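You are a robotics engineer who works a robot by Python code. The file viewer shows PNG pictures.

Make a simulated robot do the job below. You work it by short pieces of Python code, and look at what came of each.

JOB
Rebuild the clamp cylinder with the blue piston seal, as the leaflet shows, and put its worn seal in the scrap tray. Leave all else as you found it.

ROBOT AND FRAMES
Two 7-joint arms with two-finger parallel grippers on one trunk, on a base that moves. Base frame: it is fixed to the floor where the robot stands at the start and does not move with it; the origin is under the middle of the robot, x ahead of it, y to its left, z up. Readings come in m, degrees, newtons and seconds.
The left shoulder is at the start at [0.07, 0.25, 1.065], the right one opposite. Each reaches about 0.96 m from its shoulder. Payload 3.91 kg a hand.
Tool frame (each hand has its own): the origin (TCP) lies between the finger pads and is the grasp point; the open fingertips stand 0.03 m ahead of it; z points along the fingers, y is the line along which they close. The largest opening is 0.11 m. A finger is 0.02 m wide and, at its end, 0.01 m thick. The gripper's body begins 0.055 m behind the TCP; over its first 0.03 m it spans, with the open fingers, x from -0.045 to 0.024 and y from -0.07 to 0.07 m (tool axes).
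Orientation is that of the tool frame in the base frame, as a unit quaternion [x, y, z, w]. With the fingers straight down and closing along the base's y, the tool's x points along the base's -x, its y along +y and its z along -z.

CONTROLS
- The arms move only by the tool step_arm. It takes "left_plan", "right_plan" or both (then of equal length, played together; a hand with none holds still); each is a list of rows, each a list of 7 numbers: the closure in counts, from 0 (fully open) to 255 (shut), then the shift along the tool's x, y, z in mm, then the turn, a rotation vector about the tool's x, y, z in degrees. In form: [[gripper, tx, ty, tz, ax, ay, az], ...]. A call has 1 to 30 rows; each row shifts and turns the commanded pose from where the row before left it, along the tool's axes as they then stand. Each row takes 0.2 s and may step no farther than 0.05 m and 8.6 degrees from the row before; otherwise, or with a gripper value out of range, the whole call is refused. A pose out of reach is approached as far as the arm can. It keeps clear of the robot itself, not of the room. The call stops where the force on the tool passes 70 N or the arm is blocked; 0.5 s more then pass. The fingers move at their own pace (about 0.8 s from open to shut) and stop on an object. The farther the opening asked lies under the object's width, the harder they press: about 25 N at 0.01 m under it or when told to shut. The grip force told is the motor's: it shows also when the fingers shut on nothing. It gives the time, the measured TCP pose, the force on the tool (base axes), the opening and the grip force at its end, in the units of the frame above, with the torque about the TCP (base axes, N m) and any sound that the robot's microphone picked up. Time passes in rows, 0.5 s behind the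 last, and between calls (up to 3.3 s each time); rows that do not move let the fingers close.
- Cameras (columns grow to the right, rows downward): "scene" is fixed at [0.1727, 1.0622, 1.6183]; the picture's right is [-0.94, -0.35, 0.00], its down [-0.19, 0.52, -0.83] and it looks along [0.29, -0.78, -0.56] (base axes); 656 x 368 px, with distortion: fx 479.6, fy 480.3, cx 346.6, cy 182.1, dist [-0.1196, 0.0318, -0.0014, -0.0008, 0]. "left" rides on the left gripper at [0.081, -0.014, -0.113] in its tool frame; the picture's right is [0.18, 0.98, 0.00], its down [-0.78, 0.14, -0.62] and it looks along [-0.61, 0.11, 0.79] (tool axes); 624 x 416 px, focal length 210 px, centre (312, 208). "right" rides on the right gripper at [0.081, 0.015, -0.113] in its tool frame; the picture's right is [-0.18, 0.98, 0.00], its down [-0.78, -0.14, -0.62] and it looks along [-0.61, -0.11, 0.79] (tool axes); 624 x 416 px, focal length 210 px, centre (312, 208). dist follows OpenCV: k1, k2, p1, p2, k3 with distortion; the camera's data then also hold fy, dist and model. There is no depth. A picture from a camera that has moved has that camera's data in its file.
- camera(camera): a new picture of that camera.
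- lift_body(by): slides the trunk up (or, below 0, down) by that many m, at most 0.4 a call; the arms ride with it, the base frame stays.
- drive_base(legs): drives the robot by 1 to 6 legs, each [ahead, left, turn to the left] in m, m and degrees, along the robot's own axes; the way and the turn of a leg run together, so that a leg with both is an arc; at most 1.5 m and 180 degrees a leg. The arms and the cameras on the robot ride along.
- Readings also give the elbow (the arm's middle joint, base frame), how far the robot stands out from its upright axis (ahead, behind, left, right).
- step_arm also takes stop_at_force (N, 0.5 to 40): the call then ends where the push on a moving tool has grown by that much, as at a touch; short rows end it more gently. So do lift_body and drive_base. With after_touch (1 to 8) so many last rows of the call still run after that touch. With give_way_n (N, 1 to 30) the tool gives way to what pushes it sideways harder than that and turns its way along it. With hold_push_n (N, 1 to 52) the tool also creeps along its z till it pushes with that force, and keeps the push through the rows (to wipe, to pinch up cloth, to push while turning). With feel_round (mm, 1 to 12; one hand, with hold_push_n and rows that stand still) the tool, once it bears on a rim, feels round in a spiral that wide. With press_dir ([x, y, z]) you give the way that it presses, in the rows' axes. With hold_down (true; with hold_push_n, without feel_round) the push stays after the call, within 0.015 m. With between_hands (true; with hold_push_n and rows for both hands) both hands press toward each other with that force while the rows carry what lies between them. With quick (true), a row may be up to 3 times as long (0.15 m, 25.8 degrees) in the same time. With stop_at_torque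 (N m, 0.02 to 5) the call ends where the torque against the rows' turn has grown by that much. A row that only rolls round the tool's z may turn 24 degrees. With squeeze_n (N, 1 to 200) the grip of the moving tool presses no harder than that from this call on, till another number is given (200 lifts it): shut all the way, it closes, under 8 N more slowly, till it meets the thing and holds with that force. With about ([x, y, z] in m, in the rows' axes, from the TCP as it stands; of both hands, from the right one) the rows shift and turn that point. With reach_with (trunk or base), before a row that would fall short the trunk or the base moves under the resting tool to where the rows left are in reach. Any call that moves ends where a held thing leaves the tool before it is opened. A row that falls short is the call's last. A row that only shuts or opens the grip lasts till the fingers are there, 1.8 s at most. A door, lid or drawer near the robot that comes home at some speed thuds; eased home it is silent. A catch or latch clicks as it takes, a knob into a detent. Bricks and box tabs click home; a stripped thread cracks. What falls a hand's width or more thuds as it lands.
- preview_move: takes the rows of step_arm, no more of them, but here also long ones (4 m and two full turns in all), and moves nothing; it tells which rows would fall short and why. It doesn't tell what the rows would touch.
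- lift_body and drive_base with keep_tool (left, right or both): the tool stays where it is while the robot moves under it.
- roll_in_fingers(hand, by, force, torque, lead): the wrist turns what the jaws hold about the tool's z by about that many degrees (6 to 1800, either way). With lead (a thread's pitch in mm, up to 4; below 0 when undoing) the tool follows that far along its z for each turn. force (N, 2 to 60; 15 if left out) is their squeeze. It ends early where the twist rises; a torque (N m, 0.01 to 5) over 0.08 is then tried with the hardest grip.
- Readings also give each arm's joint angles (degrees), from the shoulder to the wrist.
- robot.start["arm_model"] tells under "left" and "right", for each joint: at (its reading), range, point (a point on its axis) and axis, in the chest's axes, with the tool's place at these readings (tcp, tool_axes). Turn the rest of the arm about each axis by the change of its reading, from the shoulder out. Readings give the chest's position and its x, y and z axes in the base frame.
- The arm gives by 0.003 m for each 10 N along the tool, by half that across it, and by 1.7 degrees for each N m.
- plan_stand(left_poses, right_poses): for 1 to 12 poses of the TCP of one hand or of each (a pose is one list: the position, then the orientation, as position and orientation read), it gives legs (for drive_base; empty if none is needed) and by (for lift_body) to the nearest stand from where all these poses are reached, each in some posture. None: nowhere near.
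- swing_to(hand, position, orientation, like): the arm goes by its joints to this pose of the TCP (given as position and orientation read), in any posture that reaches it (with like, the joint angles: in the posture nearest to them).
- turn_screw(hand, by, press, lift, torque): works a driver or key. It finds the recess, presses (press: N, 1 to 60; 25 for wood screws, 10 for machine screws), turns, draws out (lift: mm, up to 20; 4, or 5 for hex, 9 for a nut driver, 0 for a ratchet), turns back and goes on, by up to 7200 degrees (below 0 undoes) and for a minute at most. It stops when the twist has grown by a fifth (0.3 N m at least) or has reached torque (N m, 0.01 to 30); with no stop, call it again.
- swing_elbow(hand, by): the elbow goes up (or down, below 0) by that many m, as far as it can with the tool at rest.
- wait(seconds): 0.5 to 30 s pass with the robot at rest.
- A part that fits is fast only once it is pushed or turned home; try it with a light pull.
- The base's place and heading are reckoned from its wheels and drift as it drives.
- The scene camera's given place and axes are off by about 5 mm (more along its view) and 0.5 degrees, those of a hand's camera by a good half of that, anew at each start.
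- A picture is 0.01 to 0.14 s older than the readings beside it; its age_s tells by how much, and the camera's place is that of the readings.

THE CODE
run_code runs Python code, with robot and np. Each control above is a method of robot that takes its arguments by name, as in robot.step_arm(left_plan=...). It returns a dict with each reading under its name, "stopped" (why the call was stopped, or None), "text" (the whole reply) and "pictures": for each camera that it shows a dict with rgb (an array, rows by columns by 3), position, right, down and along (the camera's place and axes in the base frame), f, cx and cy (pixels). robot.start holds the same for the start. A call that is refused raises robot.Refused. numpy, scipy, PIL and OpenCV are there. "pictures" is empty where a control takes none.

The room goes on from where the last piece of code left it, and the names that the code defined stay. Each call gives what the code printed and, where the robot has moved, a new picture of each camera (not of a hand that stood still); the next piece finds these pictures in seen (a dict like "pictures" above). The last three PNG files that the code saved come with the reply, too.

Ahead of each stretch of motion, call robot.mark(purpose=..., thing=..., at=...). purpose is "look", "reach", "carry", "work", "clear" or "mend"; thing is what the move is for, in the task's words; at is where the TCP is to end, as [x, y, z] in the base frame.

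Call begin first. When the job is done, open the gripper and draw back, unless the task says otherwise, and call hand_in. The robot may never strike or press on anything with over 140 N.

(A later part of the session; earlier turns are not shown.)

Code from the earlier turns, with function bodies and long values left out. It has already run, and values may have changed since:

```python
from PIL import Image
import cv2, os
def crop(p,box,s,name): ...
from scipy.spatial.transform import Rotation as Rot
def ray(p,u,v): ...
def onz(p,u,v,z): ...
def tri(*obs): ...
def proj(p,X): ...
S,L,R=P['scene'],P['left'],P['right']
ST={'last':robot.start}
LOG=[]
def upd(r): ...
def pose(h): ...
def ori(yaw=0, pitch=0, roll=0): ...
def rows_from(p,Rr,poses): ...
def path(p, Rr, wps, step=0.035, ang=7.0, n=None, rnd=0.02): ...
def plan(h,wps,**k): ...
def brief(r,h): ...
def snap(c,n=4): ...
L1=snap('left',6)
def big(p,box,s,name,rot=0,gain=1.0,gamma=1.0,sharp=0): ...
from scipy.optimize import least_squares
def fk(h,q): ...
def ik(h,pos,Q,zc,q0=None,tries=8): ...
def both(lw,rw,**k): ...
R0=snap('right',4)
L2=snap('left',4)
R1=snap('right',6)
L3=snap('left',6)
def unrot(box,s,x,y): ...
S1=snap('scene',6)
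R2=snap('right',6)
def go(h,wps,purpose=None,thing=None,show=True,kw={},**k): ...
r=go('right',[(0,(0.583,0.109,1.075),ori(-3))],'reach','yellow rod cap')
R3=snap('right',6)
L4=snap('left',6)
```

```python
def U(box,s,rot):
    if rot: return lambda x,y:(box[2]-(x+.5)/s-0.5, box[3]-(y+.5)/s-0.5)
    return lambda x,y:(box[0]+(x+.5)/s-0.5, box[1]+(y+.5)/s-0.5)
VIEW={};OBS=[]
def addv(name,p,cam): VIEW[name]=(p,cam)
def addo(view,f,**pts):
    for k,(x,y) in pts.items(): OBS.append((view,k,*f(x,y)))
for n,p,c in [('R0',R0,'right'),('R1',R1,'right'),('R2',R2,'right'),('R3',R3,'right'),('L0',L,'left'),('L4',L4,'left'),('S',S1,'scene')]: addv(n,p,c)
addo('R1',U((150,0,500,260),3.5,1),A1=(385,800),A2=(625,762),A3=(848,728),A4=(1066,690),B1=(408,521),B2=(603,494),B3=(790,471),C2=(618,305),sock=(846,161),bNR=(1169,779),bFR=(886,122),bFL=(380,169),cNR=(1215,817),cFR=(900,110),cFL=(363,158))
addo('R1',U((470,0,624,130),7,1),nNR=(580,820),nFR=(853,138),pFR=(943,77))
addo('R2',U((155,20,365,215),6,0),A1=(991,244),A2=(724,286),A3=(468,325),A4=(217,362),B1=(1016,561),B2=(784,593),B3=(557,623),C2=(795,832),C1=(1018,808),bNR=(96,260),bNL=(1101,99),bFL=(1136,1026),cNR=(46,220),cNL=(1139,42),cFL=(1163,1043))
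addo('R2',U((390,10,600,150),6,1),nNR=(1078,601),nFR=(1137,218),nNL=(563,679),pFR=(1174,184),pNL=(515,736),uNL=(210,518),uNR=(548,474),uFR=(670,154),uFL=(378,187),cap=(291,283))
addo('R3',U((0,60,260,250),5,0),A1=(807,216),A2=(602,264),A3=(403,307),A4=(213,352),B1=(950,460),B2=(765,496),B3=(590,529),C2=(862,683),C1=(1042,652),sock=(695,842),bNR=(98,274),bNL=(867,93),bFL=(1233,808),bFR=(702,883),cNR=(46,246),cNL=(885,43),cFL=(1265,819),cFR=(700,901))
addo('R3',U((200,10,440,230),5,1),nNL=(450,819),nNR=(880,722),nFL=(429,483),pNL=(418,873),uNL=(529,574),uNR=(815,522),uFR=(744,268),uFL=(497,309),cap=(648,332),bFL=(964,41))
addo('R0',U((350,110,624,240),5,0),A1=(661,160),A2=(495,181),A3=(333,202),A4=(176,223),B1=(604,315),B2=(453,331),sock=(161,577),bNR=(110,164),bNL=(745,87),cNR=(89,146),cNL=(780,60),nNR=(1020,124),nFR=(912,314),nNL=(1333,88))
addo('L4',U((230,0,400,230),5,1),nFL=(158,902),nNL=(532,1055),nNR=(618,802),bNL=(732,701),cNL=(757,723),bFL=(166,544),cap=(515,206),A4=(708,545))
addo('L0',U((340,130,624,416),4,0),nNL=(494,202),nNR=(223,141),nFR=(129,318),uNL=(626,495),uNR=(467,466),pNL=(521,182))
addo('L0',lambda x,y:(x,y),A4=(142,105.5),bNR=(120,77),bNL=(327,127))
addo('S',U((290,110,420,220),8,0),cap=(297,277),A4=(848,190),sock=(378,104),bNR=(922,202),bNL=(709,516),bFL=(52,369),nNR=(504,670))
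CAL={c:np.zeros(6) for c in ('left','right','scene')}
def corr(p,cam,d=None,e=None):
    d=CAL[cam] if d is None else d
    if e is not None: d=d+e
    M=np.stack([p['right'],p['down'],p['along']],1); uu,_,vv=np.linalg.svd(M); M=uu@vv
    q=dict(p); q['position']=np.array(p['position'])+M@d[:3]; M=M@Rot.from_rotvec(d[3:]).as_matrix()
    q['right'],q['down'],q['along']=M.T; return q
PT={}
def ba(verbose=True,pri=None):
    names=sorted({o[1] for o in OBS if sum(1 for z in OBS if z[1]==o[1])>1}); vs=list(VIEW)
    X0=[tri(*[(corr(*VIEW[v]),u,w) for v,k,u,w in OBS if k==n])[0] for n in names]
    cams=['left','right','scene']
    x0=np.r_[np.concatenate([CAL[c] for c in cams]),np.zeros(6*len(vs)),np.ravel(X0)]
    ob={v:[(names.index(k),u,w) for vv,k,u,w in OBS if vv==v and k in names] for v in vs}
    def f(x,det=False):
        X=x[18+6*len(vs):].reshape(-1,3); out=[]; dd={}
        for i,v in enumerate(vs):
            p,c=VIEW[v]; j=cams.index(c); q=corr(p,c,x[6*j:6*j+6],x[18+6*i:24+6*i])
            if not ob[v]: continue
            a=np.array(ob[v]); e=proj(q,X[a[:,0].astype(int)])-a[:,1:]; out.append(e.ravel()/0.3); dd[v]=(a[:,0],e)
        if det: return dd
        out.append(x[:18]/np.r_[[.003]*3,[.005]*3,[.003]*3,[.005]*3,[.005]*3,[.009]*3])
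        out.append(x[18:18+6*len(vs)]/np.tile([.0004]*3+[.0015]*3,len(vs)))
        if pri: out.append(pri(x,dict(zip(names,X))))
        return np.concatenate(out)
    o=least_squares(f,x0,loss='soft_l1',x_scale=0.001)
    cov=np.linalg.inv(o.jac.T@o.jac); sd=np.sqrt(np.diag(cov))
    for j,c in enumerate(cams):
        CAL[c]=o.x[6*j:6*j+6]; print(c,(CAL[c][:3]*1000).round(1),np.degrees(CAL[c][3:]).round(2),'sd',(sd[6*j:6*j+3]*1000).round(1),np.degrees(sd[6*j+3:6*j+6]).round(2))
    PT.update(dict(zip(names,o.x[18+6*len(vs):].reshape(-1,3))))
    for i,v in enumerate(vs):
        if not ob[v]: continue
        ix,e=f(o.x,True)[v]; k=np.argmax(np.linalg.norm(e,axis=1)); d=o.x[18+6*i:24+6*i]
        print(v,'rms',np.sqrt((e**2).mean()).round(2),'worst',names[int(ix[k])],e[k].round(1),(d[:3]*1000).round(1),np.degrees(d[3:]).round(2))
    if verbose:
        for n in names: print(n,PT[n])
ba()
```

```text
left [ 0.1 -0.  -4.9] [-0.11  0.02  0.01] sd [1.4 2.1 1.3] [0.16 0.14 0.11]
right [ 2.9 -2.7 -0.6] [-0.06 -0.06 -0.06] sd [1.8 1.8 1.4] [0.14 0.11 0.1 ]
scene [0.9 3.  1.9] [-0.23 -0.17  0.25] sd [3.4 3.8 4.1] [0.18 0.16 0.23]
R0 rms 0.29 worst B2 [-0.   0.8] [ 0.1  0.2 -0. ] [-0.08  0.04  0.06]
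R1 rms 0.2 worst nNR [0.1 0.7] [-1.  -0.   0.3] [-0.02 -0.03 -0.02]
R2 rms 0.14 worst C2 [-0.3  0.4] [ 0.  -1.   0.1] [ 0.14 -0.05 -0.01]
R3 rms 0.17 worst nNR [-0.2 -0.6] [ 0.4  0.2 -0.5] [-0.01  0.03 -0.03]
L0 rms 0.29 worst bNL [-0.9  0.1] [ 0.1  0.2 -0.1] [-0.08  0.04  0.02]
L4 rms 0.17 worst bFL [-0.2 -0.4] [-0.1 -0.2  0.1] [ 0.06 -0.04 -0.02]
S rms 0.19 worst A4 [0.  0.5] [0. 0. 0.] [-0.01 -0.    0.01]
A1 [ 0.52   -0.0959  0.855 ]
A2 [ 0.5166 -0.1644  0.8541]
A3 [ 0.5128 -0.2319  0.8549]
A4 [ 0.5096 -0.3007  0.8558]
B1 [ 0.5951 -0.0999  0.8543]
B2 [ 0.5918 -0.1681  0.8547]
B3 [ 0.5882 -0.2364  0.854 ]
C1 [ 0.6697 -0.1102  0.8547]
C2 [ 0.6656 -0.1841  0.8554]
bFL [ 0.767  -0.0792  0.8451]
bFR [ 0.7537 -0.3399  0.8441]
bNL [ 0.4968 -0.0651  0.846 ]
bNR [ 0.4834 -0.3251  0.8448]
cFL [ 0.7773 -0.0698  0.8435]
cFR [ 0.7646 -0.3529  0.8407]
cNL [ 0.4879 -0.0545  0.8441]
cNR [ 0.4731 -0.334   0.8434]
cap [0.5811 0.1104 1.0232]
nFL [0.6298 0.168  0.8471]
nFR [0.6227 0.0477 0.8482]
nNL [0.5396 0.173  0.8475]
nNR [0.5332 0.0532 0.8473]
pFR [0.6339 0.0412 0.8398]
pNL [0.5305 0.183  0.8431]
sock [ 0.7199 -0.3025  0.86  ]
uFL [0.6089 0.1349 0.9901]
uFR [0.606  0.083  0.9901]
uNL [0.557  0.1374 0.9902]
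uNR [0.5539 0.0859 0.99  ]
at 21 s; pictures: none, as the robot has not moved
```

```python
def toolcam(p,h,r=None):
    # camera expressed in the tool frame
    r=r or ST['last']; t=np.array(r[h+'_position']); Q=Rot.from_quat(r[h+'_orientation']).inv()
    q=dict(p); q['position']=Q.apply(np.array(p['position'])-t)
    for k in ('right','down','along'): q[k]=Q.apply(p[k])
    return q
TC=toolcam(R3,'right'); print({k:TC[k] for k in ('position','right','down','along')})
def overlay(p,box,s,name,pts=(),lines=(),rot=0,gain=1.0,gamma=1.0,cam=None):
    big(p,box,s,name,0,gain,gamma); im=np.array(Image.open(name)); c=cam or p
    def T(X): 
        u=proj(c,X); return ((u-[box[0],box[1]]+0.5)*s-0.5)
    for X in pts:
        x,y=T(X)[0]; cv2.drawMarker(im,(int(round(x)),int(round(y))),(255,0,255),cv2.MARKER_CROSS,9,1)
    for l in lines:
        cv2.polylines(im,[np.round(T(l)*8).astype(np.int32)],False,(255,0,255),1,cv2.LINE_AA,3)
    im=Image.fromarray(im)
    if rot: im=im.rotate(rot,expand=True)
    im.save(name)
TCc=corr(TC,'right')
pts=[(x,y,0.03) for x in (-.01,.01) for y in (-.0551,.0551,-.0651,.0651)]
overlay(R2,(190,165,270,260),12,'a.png',pts,cam=TCc)
overlay(R2,(370,140,460,240),12,'b.png',pts,cam=TCc)
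```

```text
{'position': array([ 0.0786,  0.0119, -0.1121]), 'right': array([-0.1772,  0.9842,  0.001 ]), 'down': array([-0.7766, -0.1392, -0.6144]), 'along': array([-0.6047, -0.1097,  0.789 ])}
at 21 s; pictures: a.png, b.png
```

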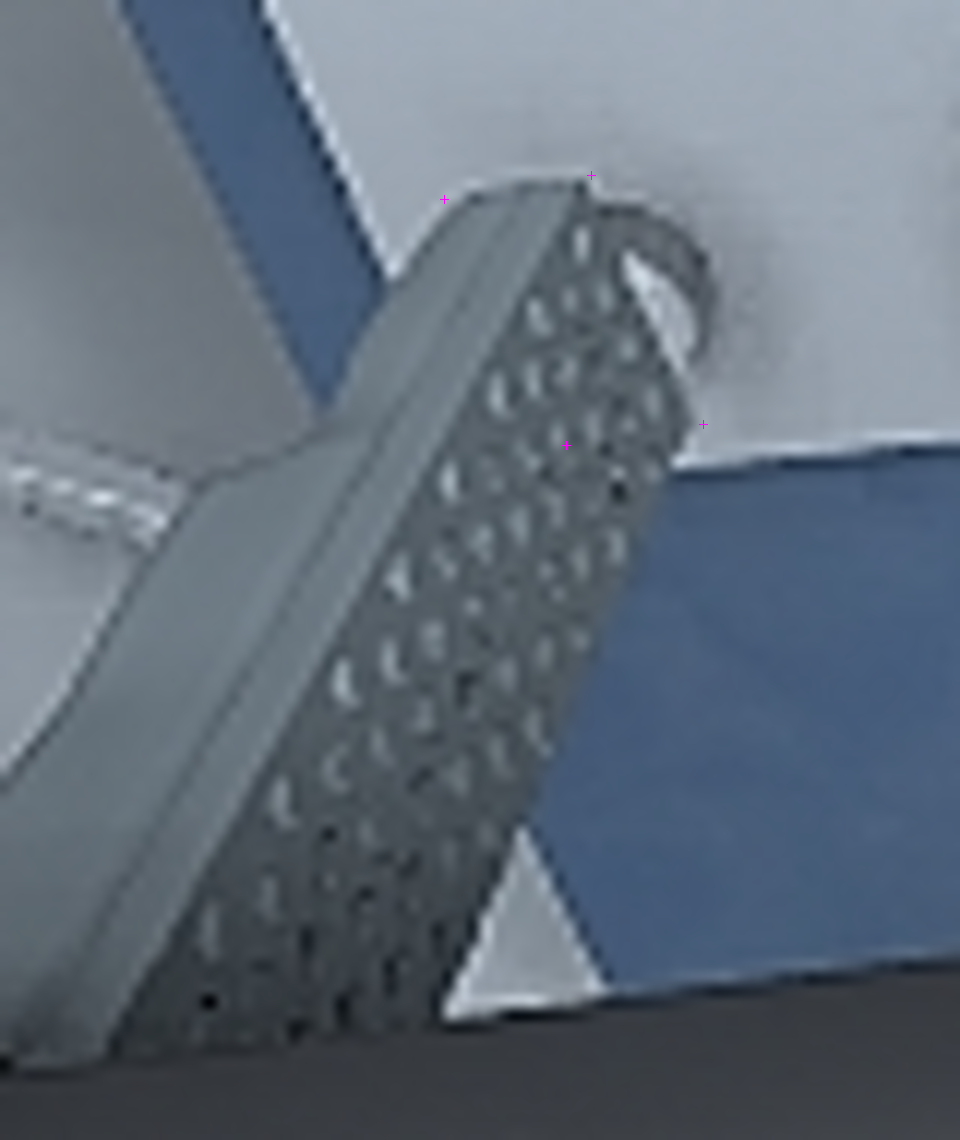

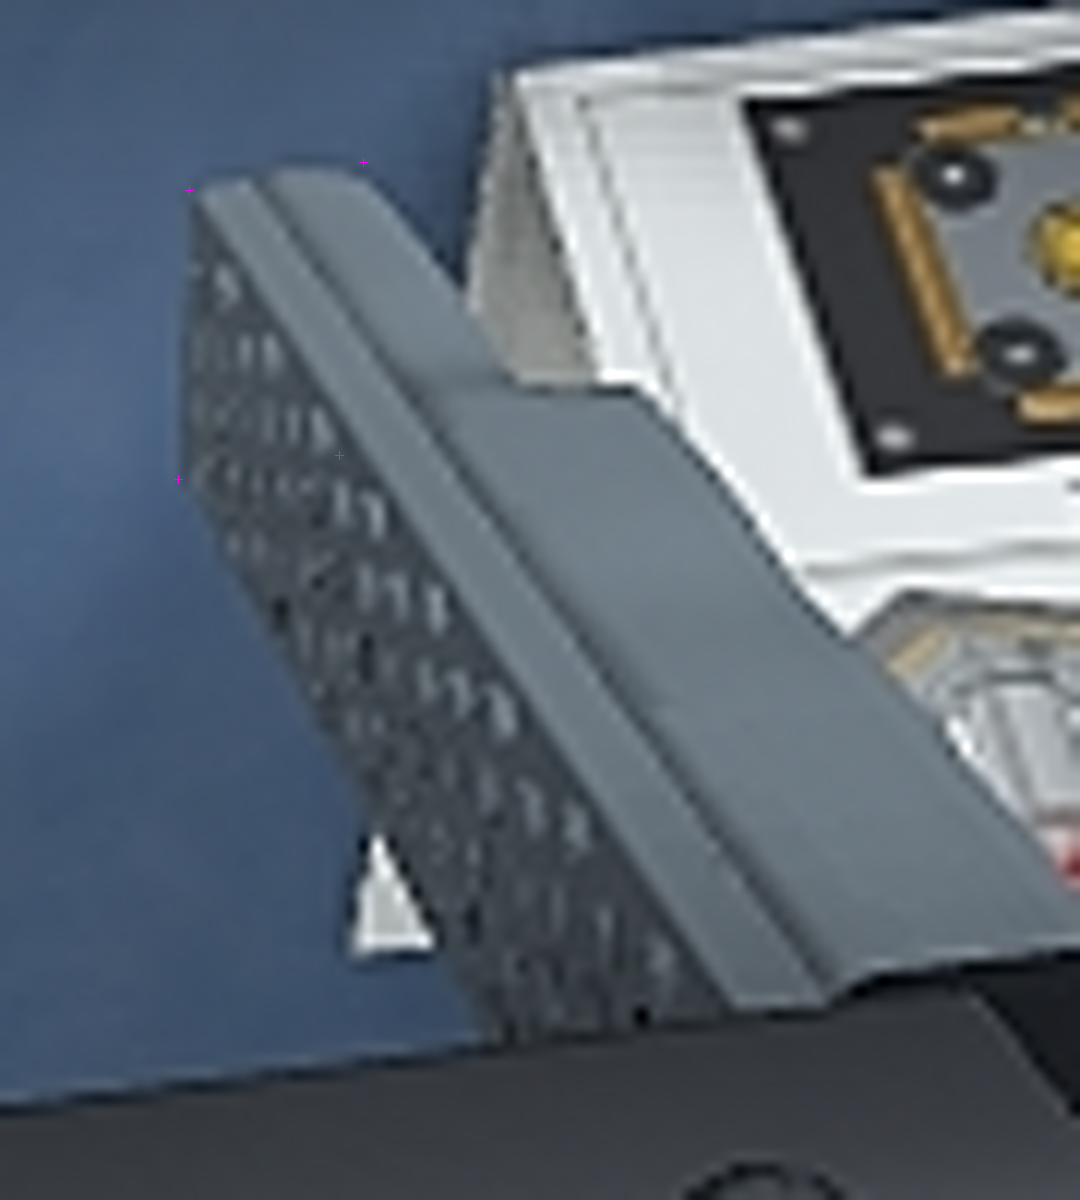

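```python
def snap(c,n=4):
    rs=[upd(robot.camera(camera=c)) for _ in range(n)]; ps=[r['pictures'][c] for r in rs]
    p=dict(ps[-1]); p['rgb']=np.clip(np.mean([q['rgb'].astype(float) for q in ps],0)+0.5,0,255).astype(np.uint8)
    p['read']={k:v for k,v in ST['last'].items() if k not in('pictures','arm_model')}; return p
r=robot.camera(camera='right'); print(r['text'])
R3b=snap('right',2); brief(ST['last'],'right'); print(R3['position'],R3b['position'])
TC=toolcam(R3b,'right'); print({k:TC[k] for k in ('position','right','down','along')})
print({k:toolcam(R,'right',robot.start)[k] for k in ('position','right','down','along')})
print({k:toolcam(L,'left',robot.start)[k] for k in ('position','right','down','along')})
```

```text
taken
right t 20.6 pos [0.5849, 0.1106, 1.073] ori [0.03, 1.0, -0.001, 0.002] F [-0.4, 1.2, 0.6] T [0.0, -0.02, 0.0] gap 0.1102 grip 0.1 stopped None
[0.5067 0.1274 1.1848] [0.5067 0.1274 1.1848]
{'position': array([ 0.0786,  0.0119, -0.1121]), 'right': array([-0.1772,  0.9842,  0.001 ]), 'down': array([-0.7766, -0.1392, -0.6144]), 'along': array([-0.6047, -0.1097,  0.789 ])}
{'position': array([ 0.0794,  0.0135, -0.1131]), 'right': array([-0.1774,  0.9842,  0.0025]), 'down': array([-0.776 , -0.1383, -0.6154]), 'along': array([-0.6053, -0.1112,  0.7882])}
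{'position': array([ 0.0798, -0.0155, -0.1122]), 'right': array([ 0.1781,  0.984 , -0.0007]), 'down': array([-0.7762,  0.1401, -0.6148]), 'along': array([-0.6049,  0.1101,  0.7887])}
at 21 s; pictures: none, as the robot has not moved
```

```python
RD={'R':(R,[0.3753,-0.4404,1.0526],[0.001,1,0.001,0]),'R0':(R0,[0.3753,-0.4394,1.1836],[0.001,1,0.001,-0.001]),'R1':(R1,[0.5981,-0.1902,1.0195],[-0.001,1,-0.001,-0.001]),'R2':(R2,[0.5789,-0.1202,1.1303],[-0.002,1,-0.001,-0.002]),'R3':(R3,[0.5849,0.1106,1.073],[0.03,1,-0.001,0.002])}
for k,(p,t,q) in RD.items():
    c=toolcam(p,'right',{'right_position':t,'right_orientation':q}); print(k,c['position'],c['right'],c['along'])
LD={'L':(L,[0.4929,-0.0854,1.0286],[0,1,0,0]),'L1':(L1,[0.7001,0.2755,1.0732],[0.002,0.923,0.001,0.384]),'L2':(L2,[0.7003,0.2761,1.2004],[0.001,0.924,0.003,0.383]),'L3':(L3,[0.5603,0.2783,1.0217],[0.556,0.661,-0.325,0.385]),'L4':(L4,ST['last']['left_position'],ST['last']['left_orientation'])}
for k,(p,t,q) in LD.items():
    c=toolcam(p,'left',{'left_position':t,'left_orientation':q}); print(k,c['position'],c['right'],c['along'],p['position'],t)
```

```text
R [ 0.0794  0.0135 -0.1131] [-0.1774  0.9842  0.0025] [-0.6053 -0.1112  0.7882]
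R0 [ 0.0791  0.0124 -0.1108] [-0.1764  0.9843  0.0004] [-0.6036 -0.1085  0.7898]
R1 [ 0.0796  0.0152 -0.1124] [-0.1795  0.9837 -0.0008] [-0.6068 -0.11    0.7872]
R2 [ 0.0773  0.0148 -0.1124] [-0.1795  0.9838  0.0001] [-0.6095 -0.1113  0.785 ]
R3 [ 0.0786  0.0119 -0.1121] [-0.1772  0.9842  0.001 ] [-0.6047 -0.1097  0.789 ]
L [ 0.0798 -0.0155 -0.1122] [ 0.1781  0.984  -0.0007] [-0.6049  0.1101  0.7887] [ 0.4131 -0.1009  1.1408] [0.4929, -0.0854, 1.0286]
L1 [ 0.0819 -0.0151 -0.1116] [ 0.1785  0.984  -0.0031] [-0.605   0.1123  0.7884] [0.5632 0.2607 1.0937] [0.7001, 0.2755, 1.0732]
L2 [ 0.0798 -0.0147 -0.1131] [0.1777 0.9841 0.0016] [-0.6052  0.108   0.7886] [0.5639 0.2612 1.2238] [0.7003, 0.2761, 1.2004]
L3 [ 0.0814 -0.0148 -0.1116] [ 0.1787  0.9838 -0.0034] [-0.6064  0.1128  0.7871] [0.5223 0.411  1.0058] [0.5603, 0.2783, 1.0217]
L4 [ 0.0817 -0.0156 -0.1139] [ 0.1779  0.9841 -0.0008] [-0.6051  0.11    0.7886] [0.5214 0.4133 1.0054] [0.5608, 0.2788, 1.0207]
at 21 s; pictures: none, as the robot has not moved
```

```python
def camM(p):
    M=np.stack([p['right'],p['down'],p['along']],1); uu,_,vv=np.linalg.svd(M); return uu@vv
GIV={}
for h,D in (('right',RD),('left',LD)):
    cs=[toolcam(p,h,{h+'_position':t,h+'_orientation':q}) for p,t,q in D.values()]
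    GIV[h]=(np.mean([c['position'] for c in cs],0),Rot.from_matrix([camM(c) for c in cs]).mean())
    for p,t,q in D.values(): p['read']={h+'_position':t,h+'_orientation':q}
def tcp_of(p,h):
    # mean of the TCP reading and the TCP implied by the picture's camera place
    Q1=Rot.from_matrix(camM(p))*GIV[h][1].inv(); t1=np.array(p['position'])-Q1.apply(GIV[h][0])
    t2=np.array(p['read'][h+'_position']); Q2=Rot.from_quat(p['read'][h+'_orientation'])
    return (t1+t2)/2,Rot.concatenate([Q1,Q2]).mean()
def mount(h,d=None):
    d=CAL[h] if d is None else d
    return GIV[h][0]+GIV[h][1].apply(d[:3]),GIV[h][1]*Rot.from_rotvec(d[3:])
def mkcam(p,t,Q,h,d=None):
    m,Mq=mount(h,d); q=dict(p); q['position']=t+Q.apply(m); q['right'],q['down'],q['along']=(Q*Mq).as_matrix().T; q['tcp']=(t,Q); return q
def corr(p,cam,d=None,e=None):
    if cam=='scene':
        d=CAL[cam] if d is None else d; M=camM(p); q=dict(p); q['position']=np.array(p['position'])+M@d[:3]
        q['right'],q['down'],q['along']=(M@Rot.from_rotvec(d[3:]).as_matrix()).T; return q
    if 'tcp0' not in p: p['tcp0']=tcp_of(p,cam)
    t,Q=p['tcp0']
    if e is not None: t=t+e[:3]; Q=Rot.from_rotvec(e[3:])*Q
    return mkcam(p,t,Q,cam,d)
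def tcam(h,p=None,d=None): return mkcam(p or R3,np.zeros(3),Rot.identity(),h,d)
fa=U((190,165,270,260),12,0); fb=U((370,140,460,240),12,0)
FING={'right':(np.array([(0.01,-.0551,.03),(-.01,-.0551,.03),(.01,.0551,.03),(-.01,.0551,.03)]),np.array([fa(584,180),fa(698,427),fb(192,193),fb(182,481)]))}
def ba(verbose=True):
    names=sorted({o[1] for o in OBS if sum(1 for z in OBS if z[1]==o[1])>1}); vs=list(VIEW)
    X0=[tri(*[(corr(*VIEW[v]),u,w) for v,k,u,w in OBS if k==n])[0] for n in names]
    cams=['left','right','scene']
    x0=np.r_[np.concatenate([CAL[c] for c in cams]),np.zeros(6*len(vs)),np.ravel(X0)]
    ob={v:[(names.index(k),u,w) for vv,k,u,w in OBS if vv==v and k in names] for v in vs}
    def f(x,det=False):
        X=x[18+6*len(vs):].reshape(-1,3); out=[]; dd={}
        for i,v in enumerate(vs):
            p,c=VIEW[v]; j=cams.index(c); q=corr(p,c,x[6*j:6*j+6],x[18+6*i:24+6*i])
            if not ob[v]: continue
            a=np.array(ob[v]); e=proj(q,X[a[:,0].astype(int)])-a[:,1:]; out.append(e.ravel()/0.25); dd[v]=(a[:,0],e)
        if det: return dd
        for h,(Xf,uf) in FING.items():
            j=cams.index(h); out.append((proj(tcam(h,None,x[6*j:6*j+6]),Xf)-uf).ravel()/0.35)
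        out.append(x[:18]/np.r_[[.003]*3,[.005]*3,[.003]*3,[.005]*3,[.005]*3,[.009]*3])
        out.append(x[18:18+6*len(vs)]/np.tile([.0005]*3+[.0018]*3,len(vs)))
        return np.concatenate(out)
    o=least_squares(f,x0,loss='soft_l1',f_scale=2,x_scale=0.001)
    sd=np.sqrt(np.diag(np.linalg.inv(o.jac.T@o.jac)))
    for j,c in enumerate(cams):
        CAL[c]=o.x[6*j:6*j+6]; print(c,(CAL[c][:3]*1000).round(1),np.degrees(CAL[c][3:]).round(2),'sd',(sd[6*j:6*j+3]*1000).round(1),np.degrees(sd[6*j+3:6*j+6]).round(2))
    PT.update(dict(zip(names,o.x[18+6*len(vs):].reshape(-1,3))))
    for i,v in enumerate(vs):
        if not ob[v]: continue
        ix,e=f(o.x,True)[v]; k=np.argmax(np.linalg.norm(e,axis=1)); d=o.x[18+6*i:24+6*i]
        CAM[v]=corr(*VIEW[v],None,d)
        print(v,'rms',np.sqrt((e**2).mean()).round(2),'worst',names[int(ix[k])],e[k].round(1),(d[:3]*1000).round(1),np.degrees(d[3:]).round(2))
    if verbose:
        for n in names: print(n,PT[n])
CAM={}
big(L2,(195,145,265,235),12,'a.png'); big(L2,(365,170,435,250),12,'b.png')
ba()
print(mount('right')[0],mount('left')[0],proj(tcam('right'),FING['right'][0])-FING['right'][1])
pts=[(x,y,0.03) for x in (-.01,.01) for y in (-.0551,.0551)]
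overlay(L2,(195,145,265,235),12,'a.png',pts,cam=tcam('left'));overlay(L2,(365,170,435,250),12,'b.png',pts,cam=tcam('left'))
```

```text
left [-1.3 -0.4 -4.2] [-0.06  0.07 -0.04] sd [0.8 0.8 0.7] [0.13 0.12 0.1 ]
right [ 1.2 -2.7  0.4] [ 0.03  0.   -0.07] sd [0.3 0.3 0.4] [0.11 0.09 0.08]
scene [2.  2.2 3.5] [-0.27 -0.19  0.19] sd [2.8 2.9 3.4] [0.12 0.12 0.17]
R0 rms 0.27 worst B2 [-0.1  0.7] [ 0.1 -0.1  0.1] [ 0.02 -0.02  0.01]
R1 rms 0.19 worst nNR [0.1 0.6] [-0.3 -0.3 -0.1] [ 0.05 -0.02 -0.03]
R2 rms 0.14 worst C2 [-0.3  0.4] [-0.1  0.6 -0.5] [-0.02 -0.01 -0.05]
R3 rms 0.17 worst nNR [-0.3 -0.6] [-0.2  0.1  0.7] [-0.04  0.06  0.08]
L0 rms 0.27 worst bNL [-0.8  0.1] [ 0.4 -0.2  0.5] [ 0.06 -0.08  0.  ]
L4 rms 0.16 worst bFL [-0.2 -0.4] [ 0.1 -0.1 -0.6] [ 0.06  0.04 -0.04]
S rms 0.19 worst A4 [0.  0.5] [-0.  0. -0.] [-0. -0. -0.]
A1 [ 0.5198 -0.0972  0.8543]
A2 [ 0.5165 -0.1657  0.8535]
A3 [ 0.5128 -0.2332  0.8543]
A4 [ 0.5096 -0.3019  0.8553]
B1 [ 0.5948 -0.1012  0.8536]
B2 [ 0.5916 -0.1693  0.8539]
B3 [ 0.5881 -0.2377  0.8532]
C1 [ 0.6695 -0.1114  0.8538]
C2 [ 0.6655 -0.1853  0.8544]
bFL [ 0.7667 -0.0803  0.8442]
bFR [ 0.7536 -0.3408  0.843 ]
bNL [ 0.4966 -0.0663  0.8455]
bNR [ 0.4834 -0.3263  0.8443]
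cFL [ 0.7771 -0.0708  0.8424]
cFR [ 0.7644 -0.3538  0.8396]
cNL [ 0.4876 -0.0558  0.8436]
cNR [ 0.4732 -0.3352  0.8429]
cap [0.5809 0.1091 1.0225]
nFL [0.6292 0.1668 0.8468]
nFR [0.6223 0.0464 0.8476]
nNL [0.539  0.1717 0.8472]
nNR [0.5328 0.0519 0.8469]
pFR [0.6335 0.0401 0.8391]
pNL [0.53   0.1818 0.8427]
sock [ 0.7198 -0.3035  0.859 ]
uFL [0.6086 0.1337 0.9895]
uFR [0.6059 0.0818 0.9893]
uNL [0.5568 0.1362 0.9896]
uNR [0.5537 0.0846 0.9893]
[ 0.0805  0.0151 -0.1102] [ 0.0835 -0.017  -0.1155] [[ 0.138  -0.0881]
 [ 0.0932  0.161 ]
 [-0.1012 -0.0815]
 [-0.1742  0.121 ]]
at 21 s; pictures: a.png, b.png
```

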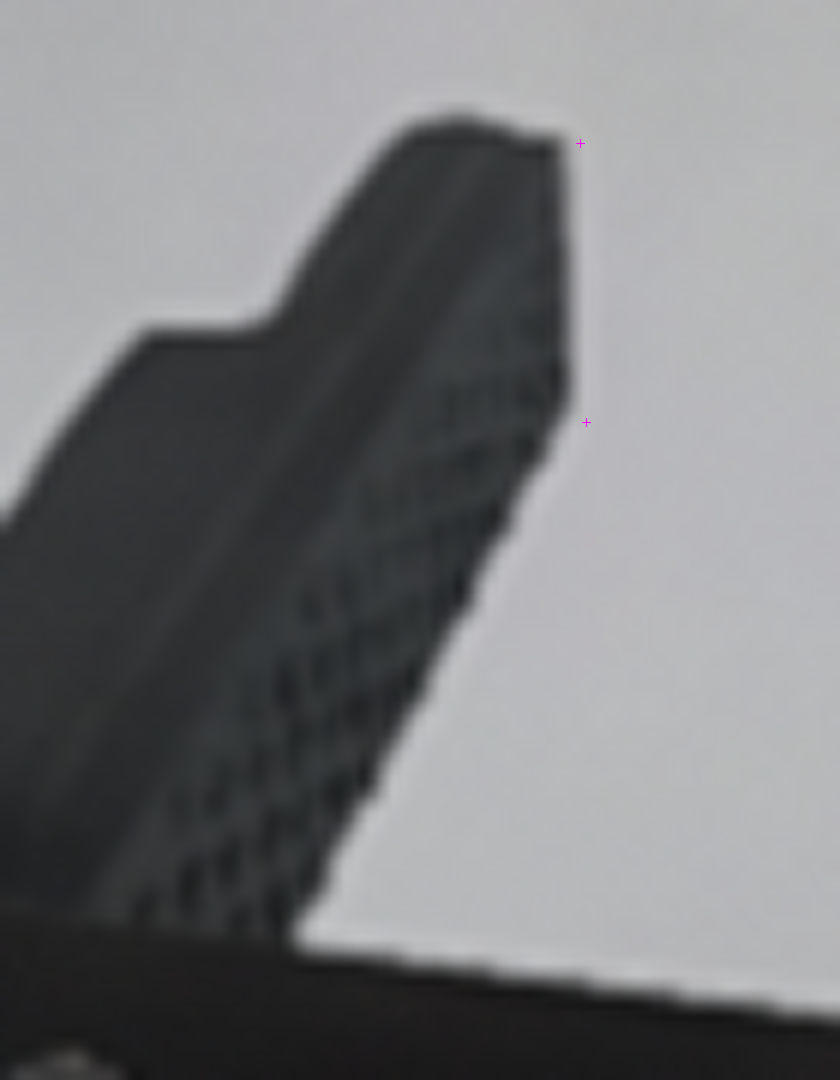

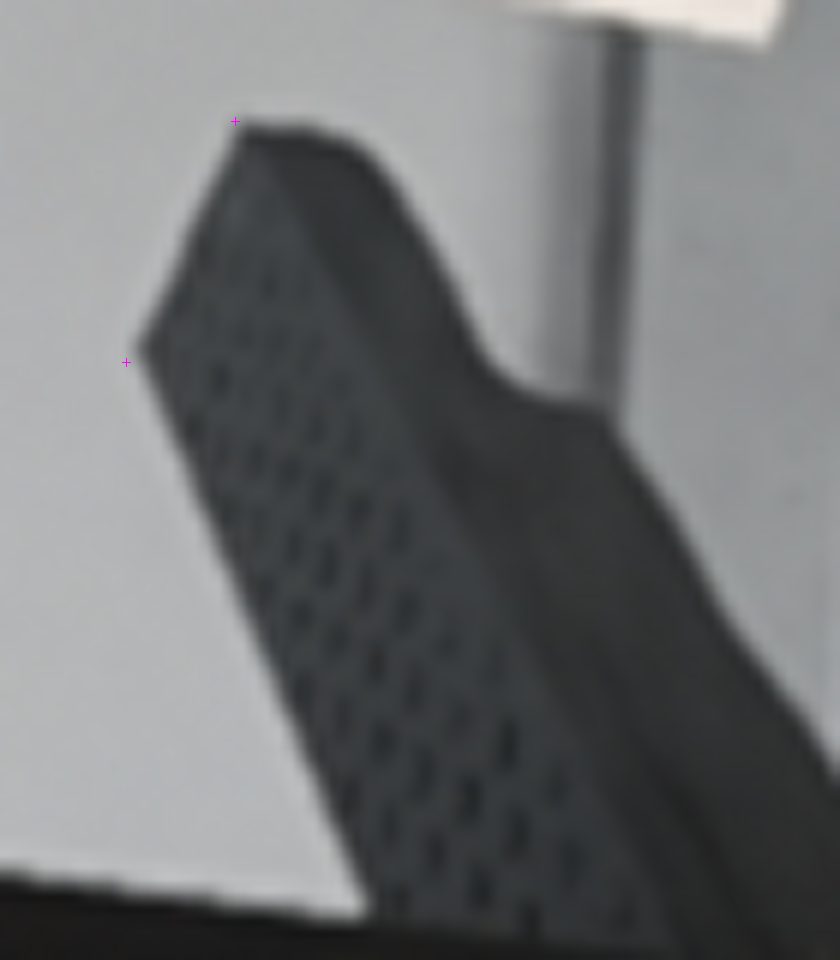

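```python
fa=U((195,145,265,235),12,0); fb=U((365,170,435,250),12,0)
FING['left']=(FING['right'][0],np.array([fa(567,133),fa(576,412),fb(238,122),fb(131,352)]))
ba(False)
for n in ('cap','uFL','uFR','uNL','uNR','A1','A4'): print(n,PT[n])
C0=np.mean([PT[k] for k in ('uFL','uFR','uNL','uNR')],0); 
ex=(PT['uFL']+PT['uFR']-PT['uNL']-PT['uNR'])/2; ey=(PT['uFL']+PT['uNL']-PT['uFR']-PT['uNR'])/2
YAW=np.degrees(np.arctan2(ex[1],ex[0])+np.arctan2(-ey[0],ey[1]))/2; print(C0,YAW,np.linalg.norm(ex),np.linalg.norm(ey))
def W(x,y,z): return np.r_[C0[:2]+Rot.from_euler('z',YAW,degrees=True).apply([x,y,0])[:2],z]
def circ(c,d,z=None,n=48):
    a=np.linspace(0,2*np.pi,n+1); return np.stack([c[0]+d/2*np.cos(a),c[1]+d/2*np.sin(a),np.full(n+1,c[2] if z is None else z)],1)
def sq(h,z): return np.array([W(a*h,b*h,z) for a,b in ((1,1),(1,-1),(-1,-1),(-1,1),(1,1))])
NUT={k:W(a*0.026,b*0.026,0.9895) for k,(a,b) in dict(FL=(1,1),FR=(1,-1),NL=(-1,1),NR=(-1,-1)).items()}
ln=[circ(C0,0.018,1.0225),circ(C0,0.018,1.006),circ(C0,0.026,0.980),sq(0.034,0.973),sq(0.034,0.955),sq(0.034,0.866),circ(C0,0.048,0.868)]+[circ(n,0.020,z) for n in NUT.values() for z in (0.9895,0.978)]
overlay(R2,(420,35,590,145),8,'a.png',(),ln,180,cam=CAM['R2'],gamma=0.7)
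overlay(L4,(260,30,355,200),8,'b.png',(),ln,180,cam=CAM['L4'],gamma=0.7)
overlay(R3,(255,70,365,195),9,'c.png',(),ln,180,cam=CAM['R3'],gamma=0.7)
```

```text
left [-1.  -0.  -3.1] [-0.04  0.05 -0.04] sd [0.4 0.4 0.4] [0.12 0.11 0.09]
right [ 1.2 -2.8  0.5] [-0.01  0.01 -0.05] sd [0.3 0.3 0.4] [0.11 0.09 0.07]
scene [2.1 1.9 4.5] [-0.27 -0.21  0.23] sd [2.8 2.9 3.4] [0.12 0.12 0.17]
R0 rms 0.27 worst B2 [-0.1  0.7] [0.1 0.  0.1] [ 0.01 -0.01 -0.  ]
R1 rms 0.19 worst nNR [0.1 0.6] [-0.1 -0.2 -0.1] [ 0.06 -0.03 -0.03]
R2 rms 0.15 worst C2 [-0.3  0.4] [ 0.   0.6 -0.6] [-0.02 -0.01 -0.05]
R3 rms 0.17 worst nNR [-0.3 -0.6] [-0.  -0.1  0.6] [-0.04  0.05  0.07]
L0 rms 0.29 worst bNL [-0.9  0. ] [ 0.1 -0.2  0.9] [ 0.06 -0.08 -0.01]
L4 rms 0.15 worst bFL [-0.1 -0.3] [ 0.   0.  -0.9] [ 0.09  0.03 -0.04]
S rms 0.19 worst A4 [0.  0.5] [-0.  0.  0.] [ 0. -0. -0.]
cap [0.5812 0.109  1.0225]
uFL [0.6089 0.1335 0.9895]
uFR [0.6061 0.0817 0.9894]
uNL [0.557  0.136  0.9896]
uNR [0.554  0.0845 0.9893]
A1 [ 0.5202 -0.0972  0.8543]
A4 [ 0.51   -0.3017  0.8552]
[0.5815 0.1089 0.9895] -3.07046786969189 0.052030652353235424 0.051734534384530975
at 21 s; pictures: a.png, b.png, c.png
```

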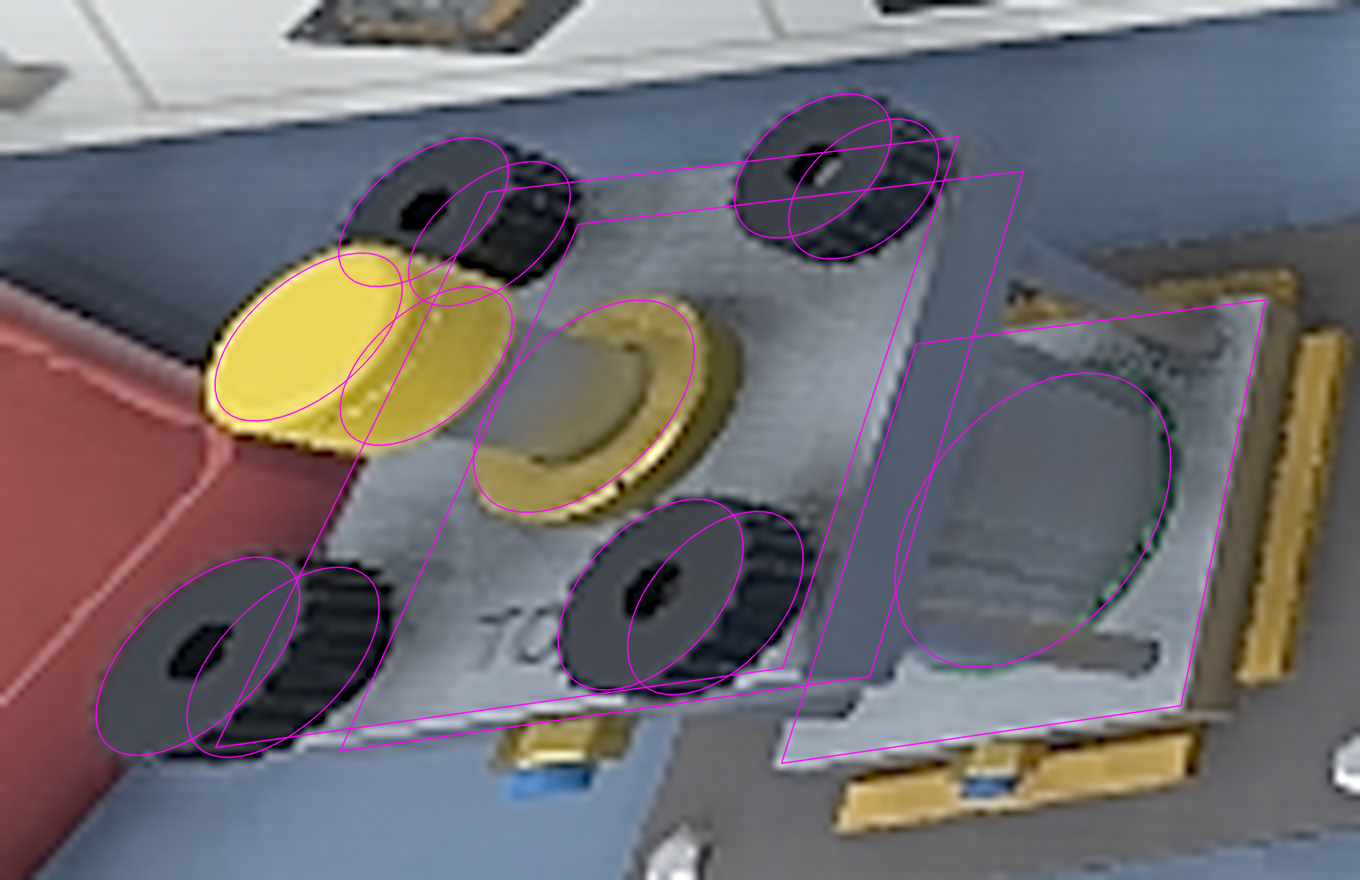

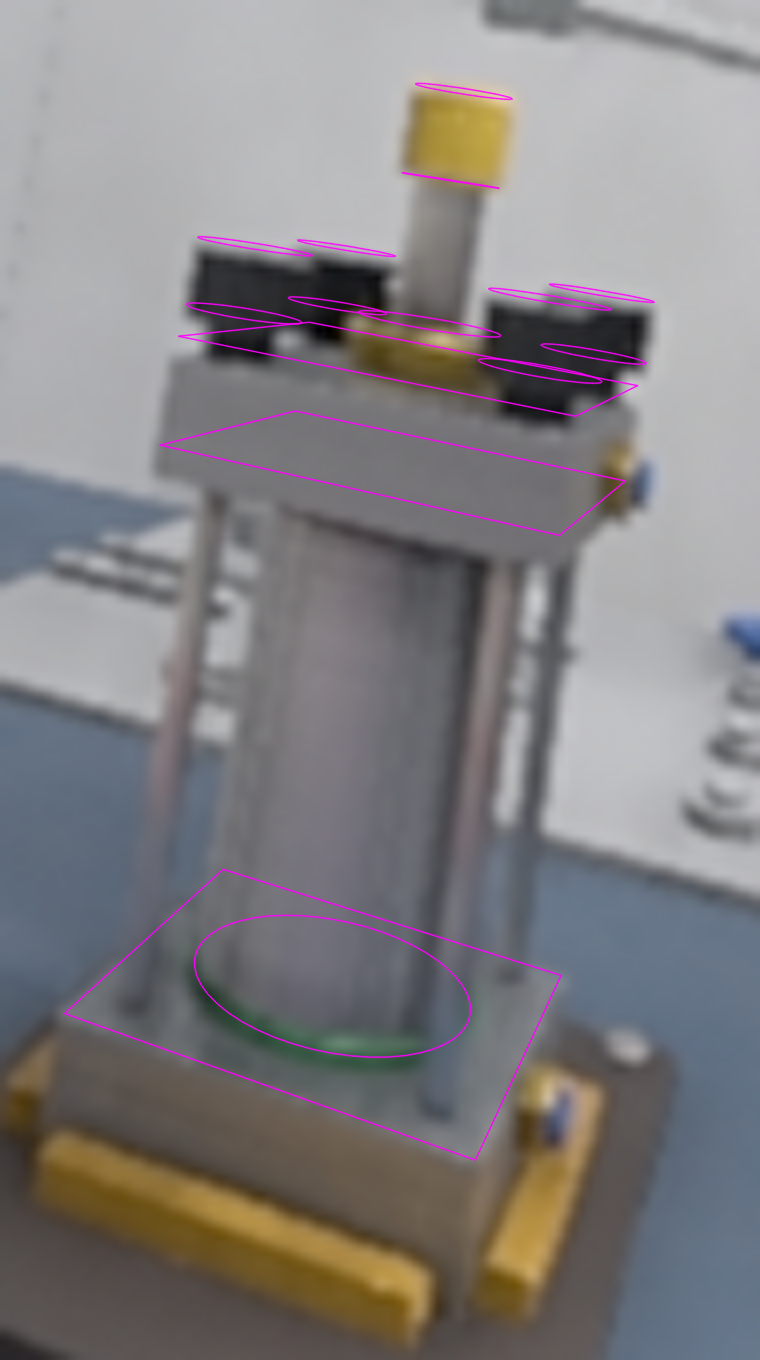

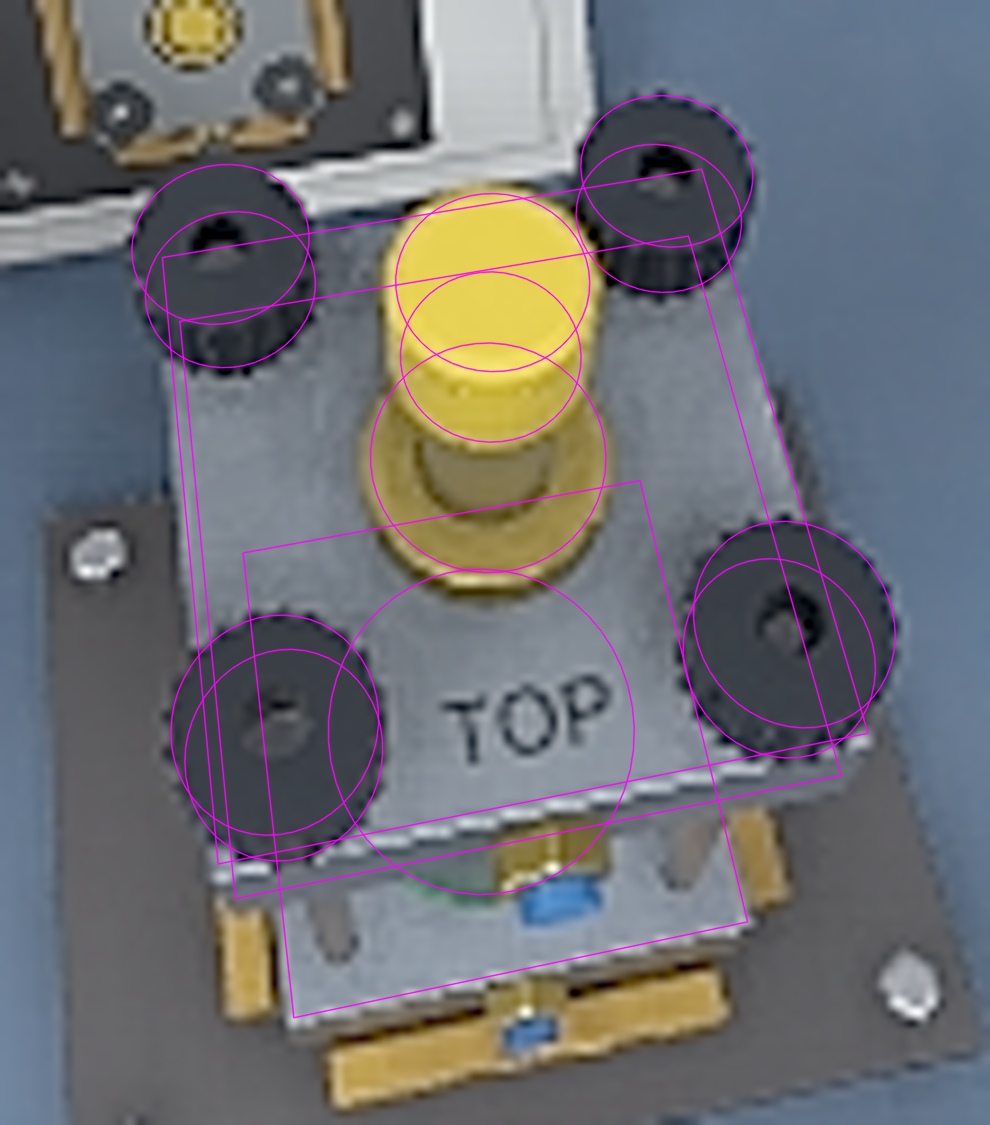

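```python
EST={'right':CAM['R3']['tcp'],'left':CAM['L4']['tcp']}
def G(w): return float(np.clip(255*(1-w/0.1102),0,255))
def rd(h):
    r=ST['last']; return np.array(r[h+'_position'],float),Rot.from_quat(r[h+'_orientation'])
def pose(h): return EST[h]
def extras(r):
    ex=[l for l in r['text'].split('\n') if not any(l.startswith(s) for s in ('time','left_','right_','trunk','robot x','stands','chest','left joints','right joints'))]
    if ex: print('  >>',ex)
def report(r,h):
    t,Q=rd(h); e,E=EST[h]
    print(f"{h} t={r.get('time')} read {t} d_est(mm) {((t-e)*1000).round(1)} drot {(Q*E.inv()).as_rotvec(degrees=True).round(2)} F {r.get(h+'_ft_force')} T {r.get(h+'_ft_torque')} gap {r.get(h+'_finger_gap')} grip {r.get(h+'_grip_force')} stopped {r.get('stopped')}")
    extras(r)
GR={'right':0,'left':0}
def run(h,poses,**kw):
    p,Rr=EST[h]; rows=rows_from(p,Rr,poses)
    r=upd(robot.step_arm(**{h+'_plan':rows},**kw)); GR[h]=poses[-1][0]
    EST[h]=(np.array(poses[-1][1],float),poses[-1][2]); report(r,h)
    if r.get('stopped') or kw.get('hold_push_n') or kw.get('give_way_n'):
        EST[h]=(rd(h)[0],poses[-1][2] if not(kw.get('stop_at_torque') or kw.get('give_way_n')) else rd(h)[1])
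    LOG.append((h,r.get('time'),EST[h],rd(h))); return r
def mk(purpose,thing,at): robot.mark(purpose=purpose,thing=thing,at=[float(x) for x in at])
def go(h,wps,purpose=None,thing=None,tail=(),kw={},**k):
    if purpose: mk(purpose,thing,wps[-1][1])
    ps=path(*EST[h],wps,**k); ps+=[(g,ps[-1][1],ps[-1][2]) for g in tail]
    return run(h,ps,**kw)
O0=ori(YAW)
r=go('right',[(G(0.036),W(0,0,1.038),O0)],'reach','yellow rod cap',step=0.012,tail=[G(0.036)])
p=snap('right',3); pl=snap('left',3)
cam=mkcam(p,*EST['right'],'right')
ln=[circ(C0,0.020,1.0225)]+[circ(n,0.020,0.989) for n in NUT.values()]
overlay(p,(235,80,385,240),7,'a.png',(),ln,180,cam=cam,gamma=0.7)
big(pl,(260,110,350,230),8,'b.png',180)
```

```text
right t=21.6 read [0.5813 0.1076 1.0391] d_est(mm) [-0.2 -1.3  1.1] drot [-0.   -0.    0.21] F [0.2, 1.0, -0.2] T [0.0, -0.02, 0.02] gap 0.0354 grip 0.1 stopped None
at 22 s; pictures: scene, right, a.png, b.png
```

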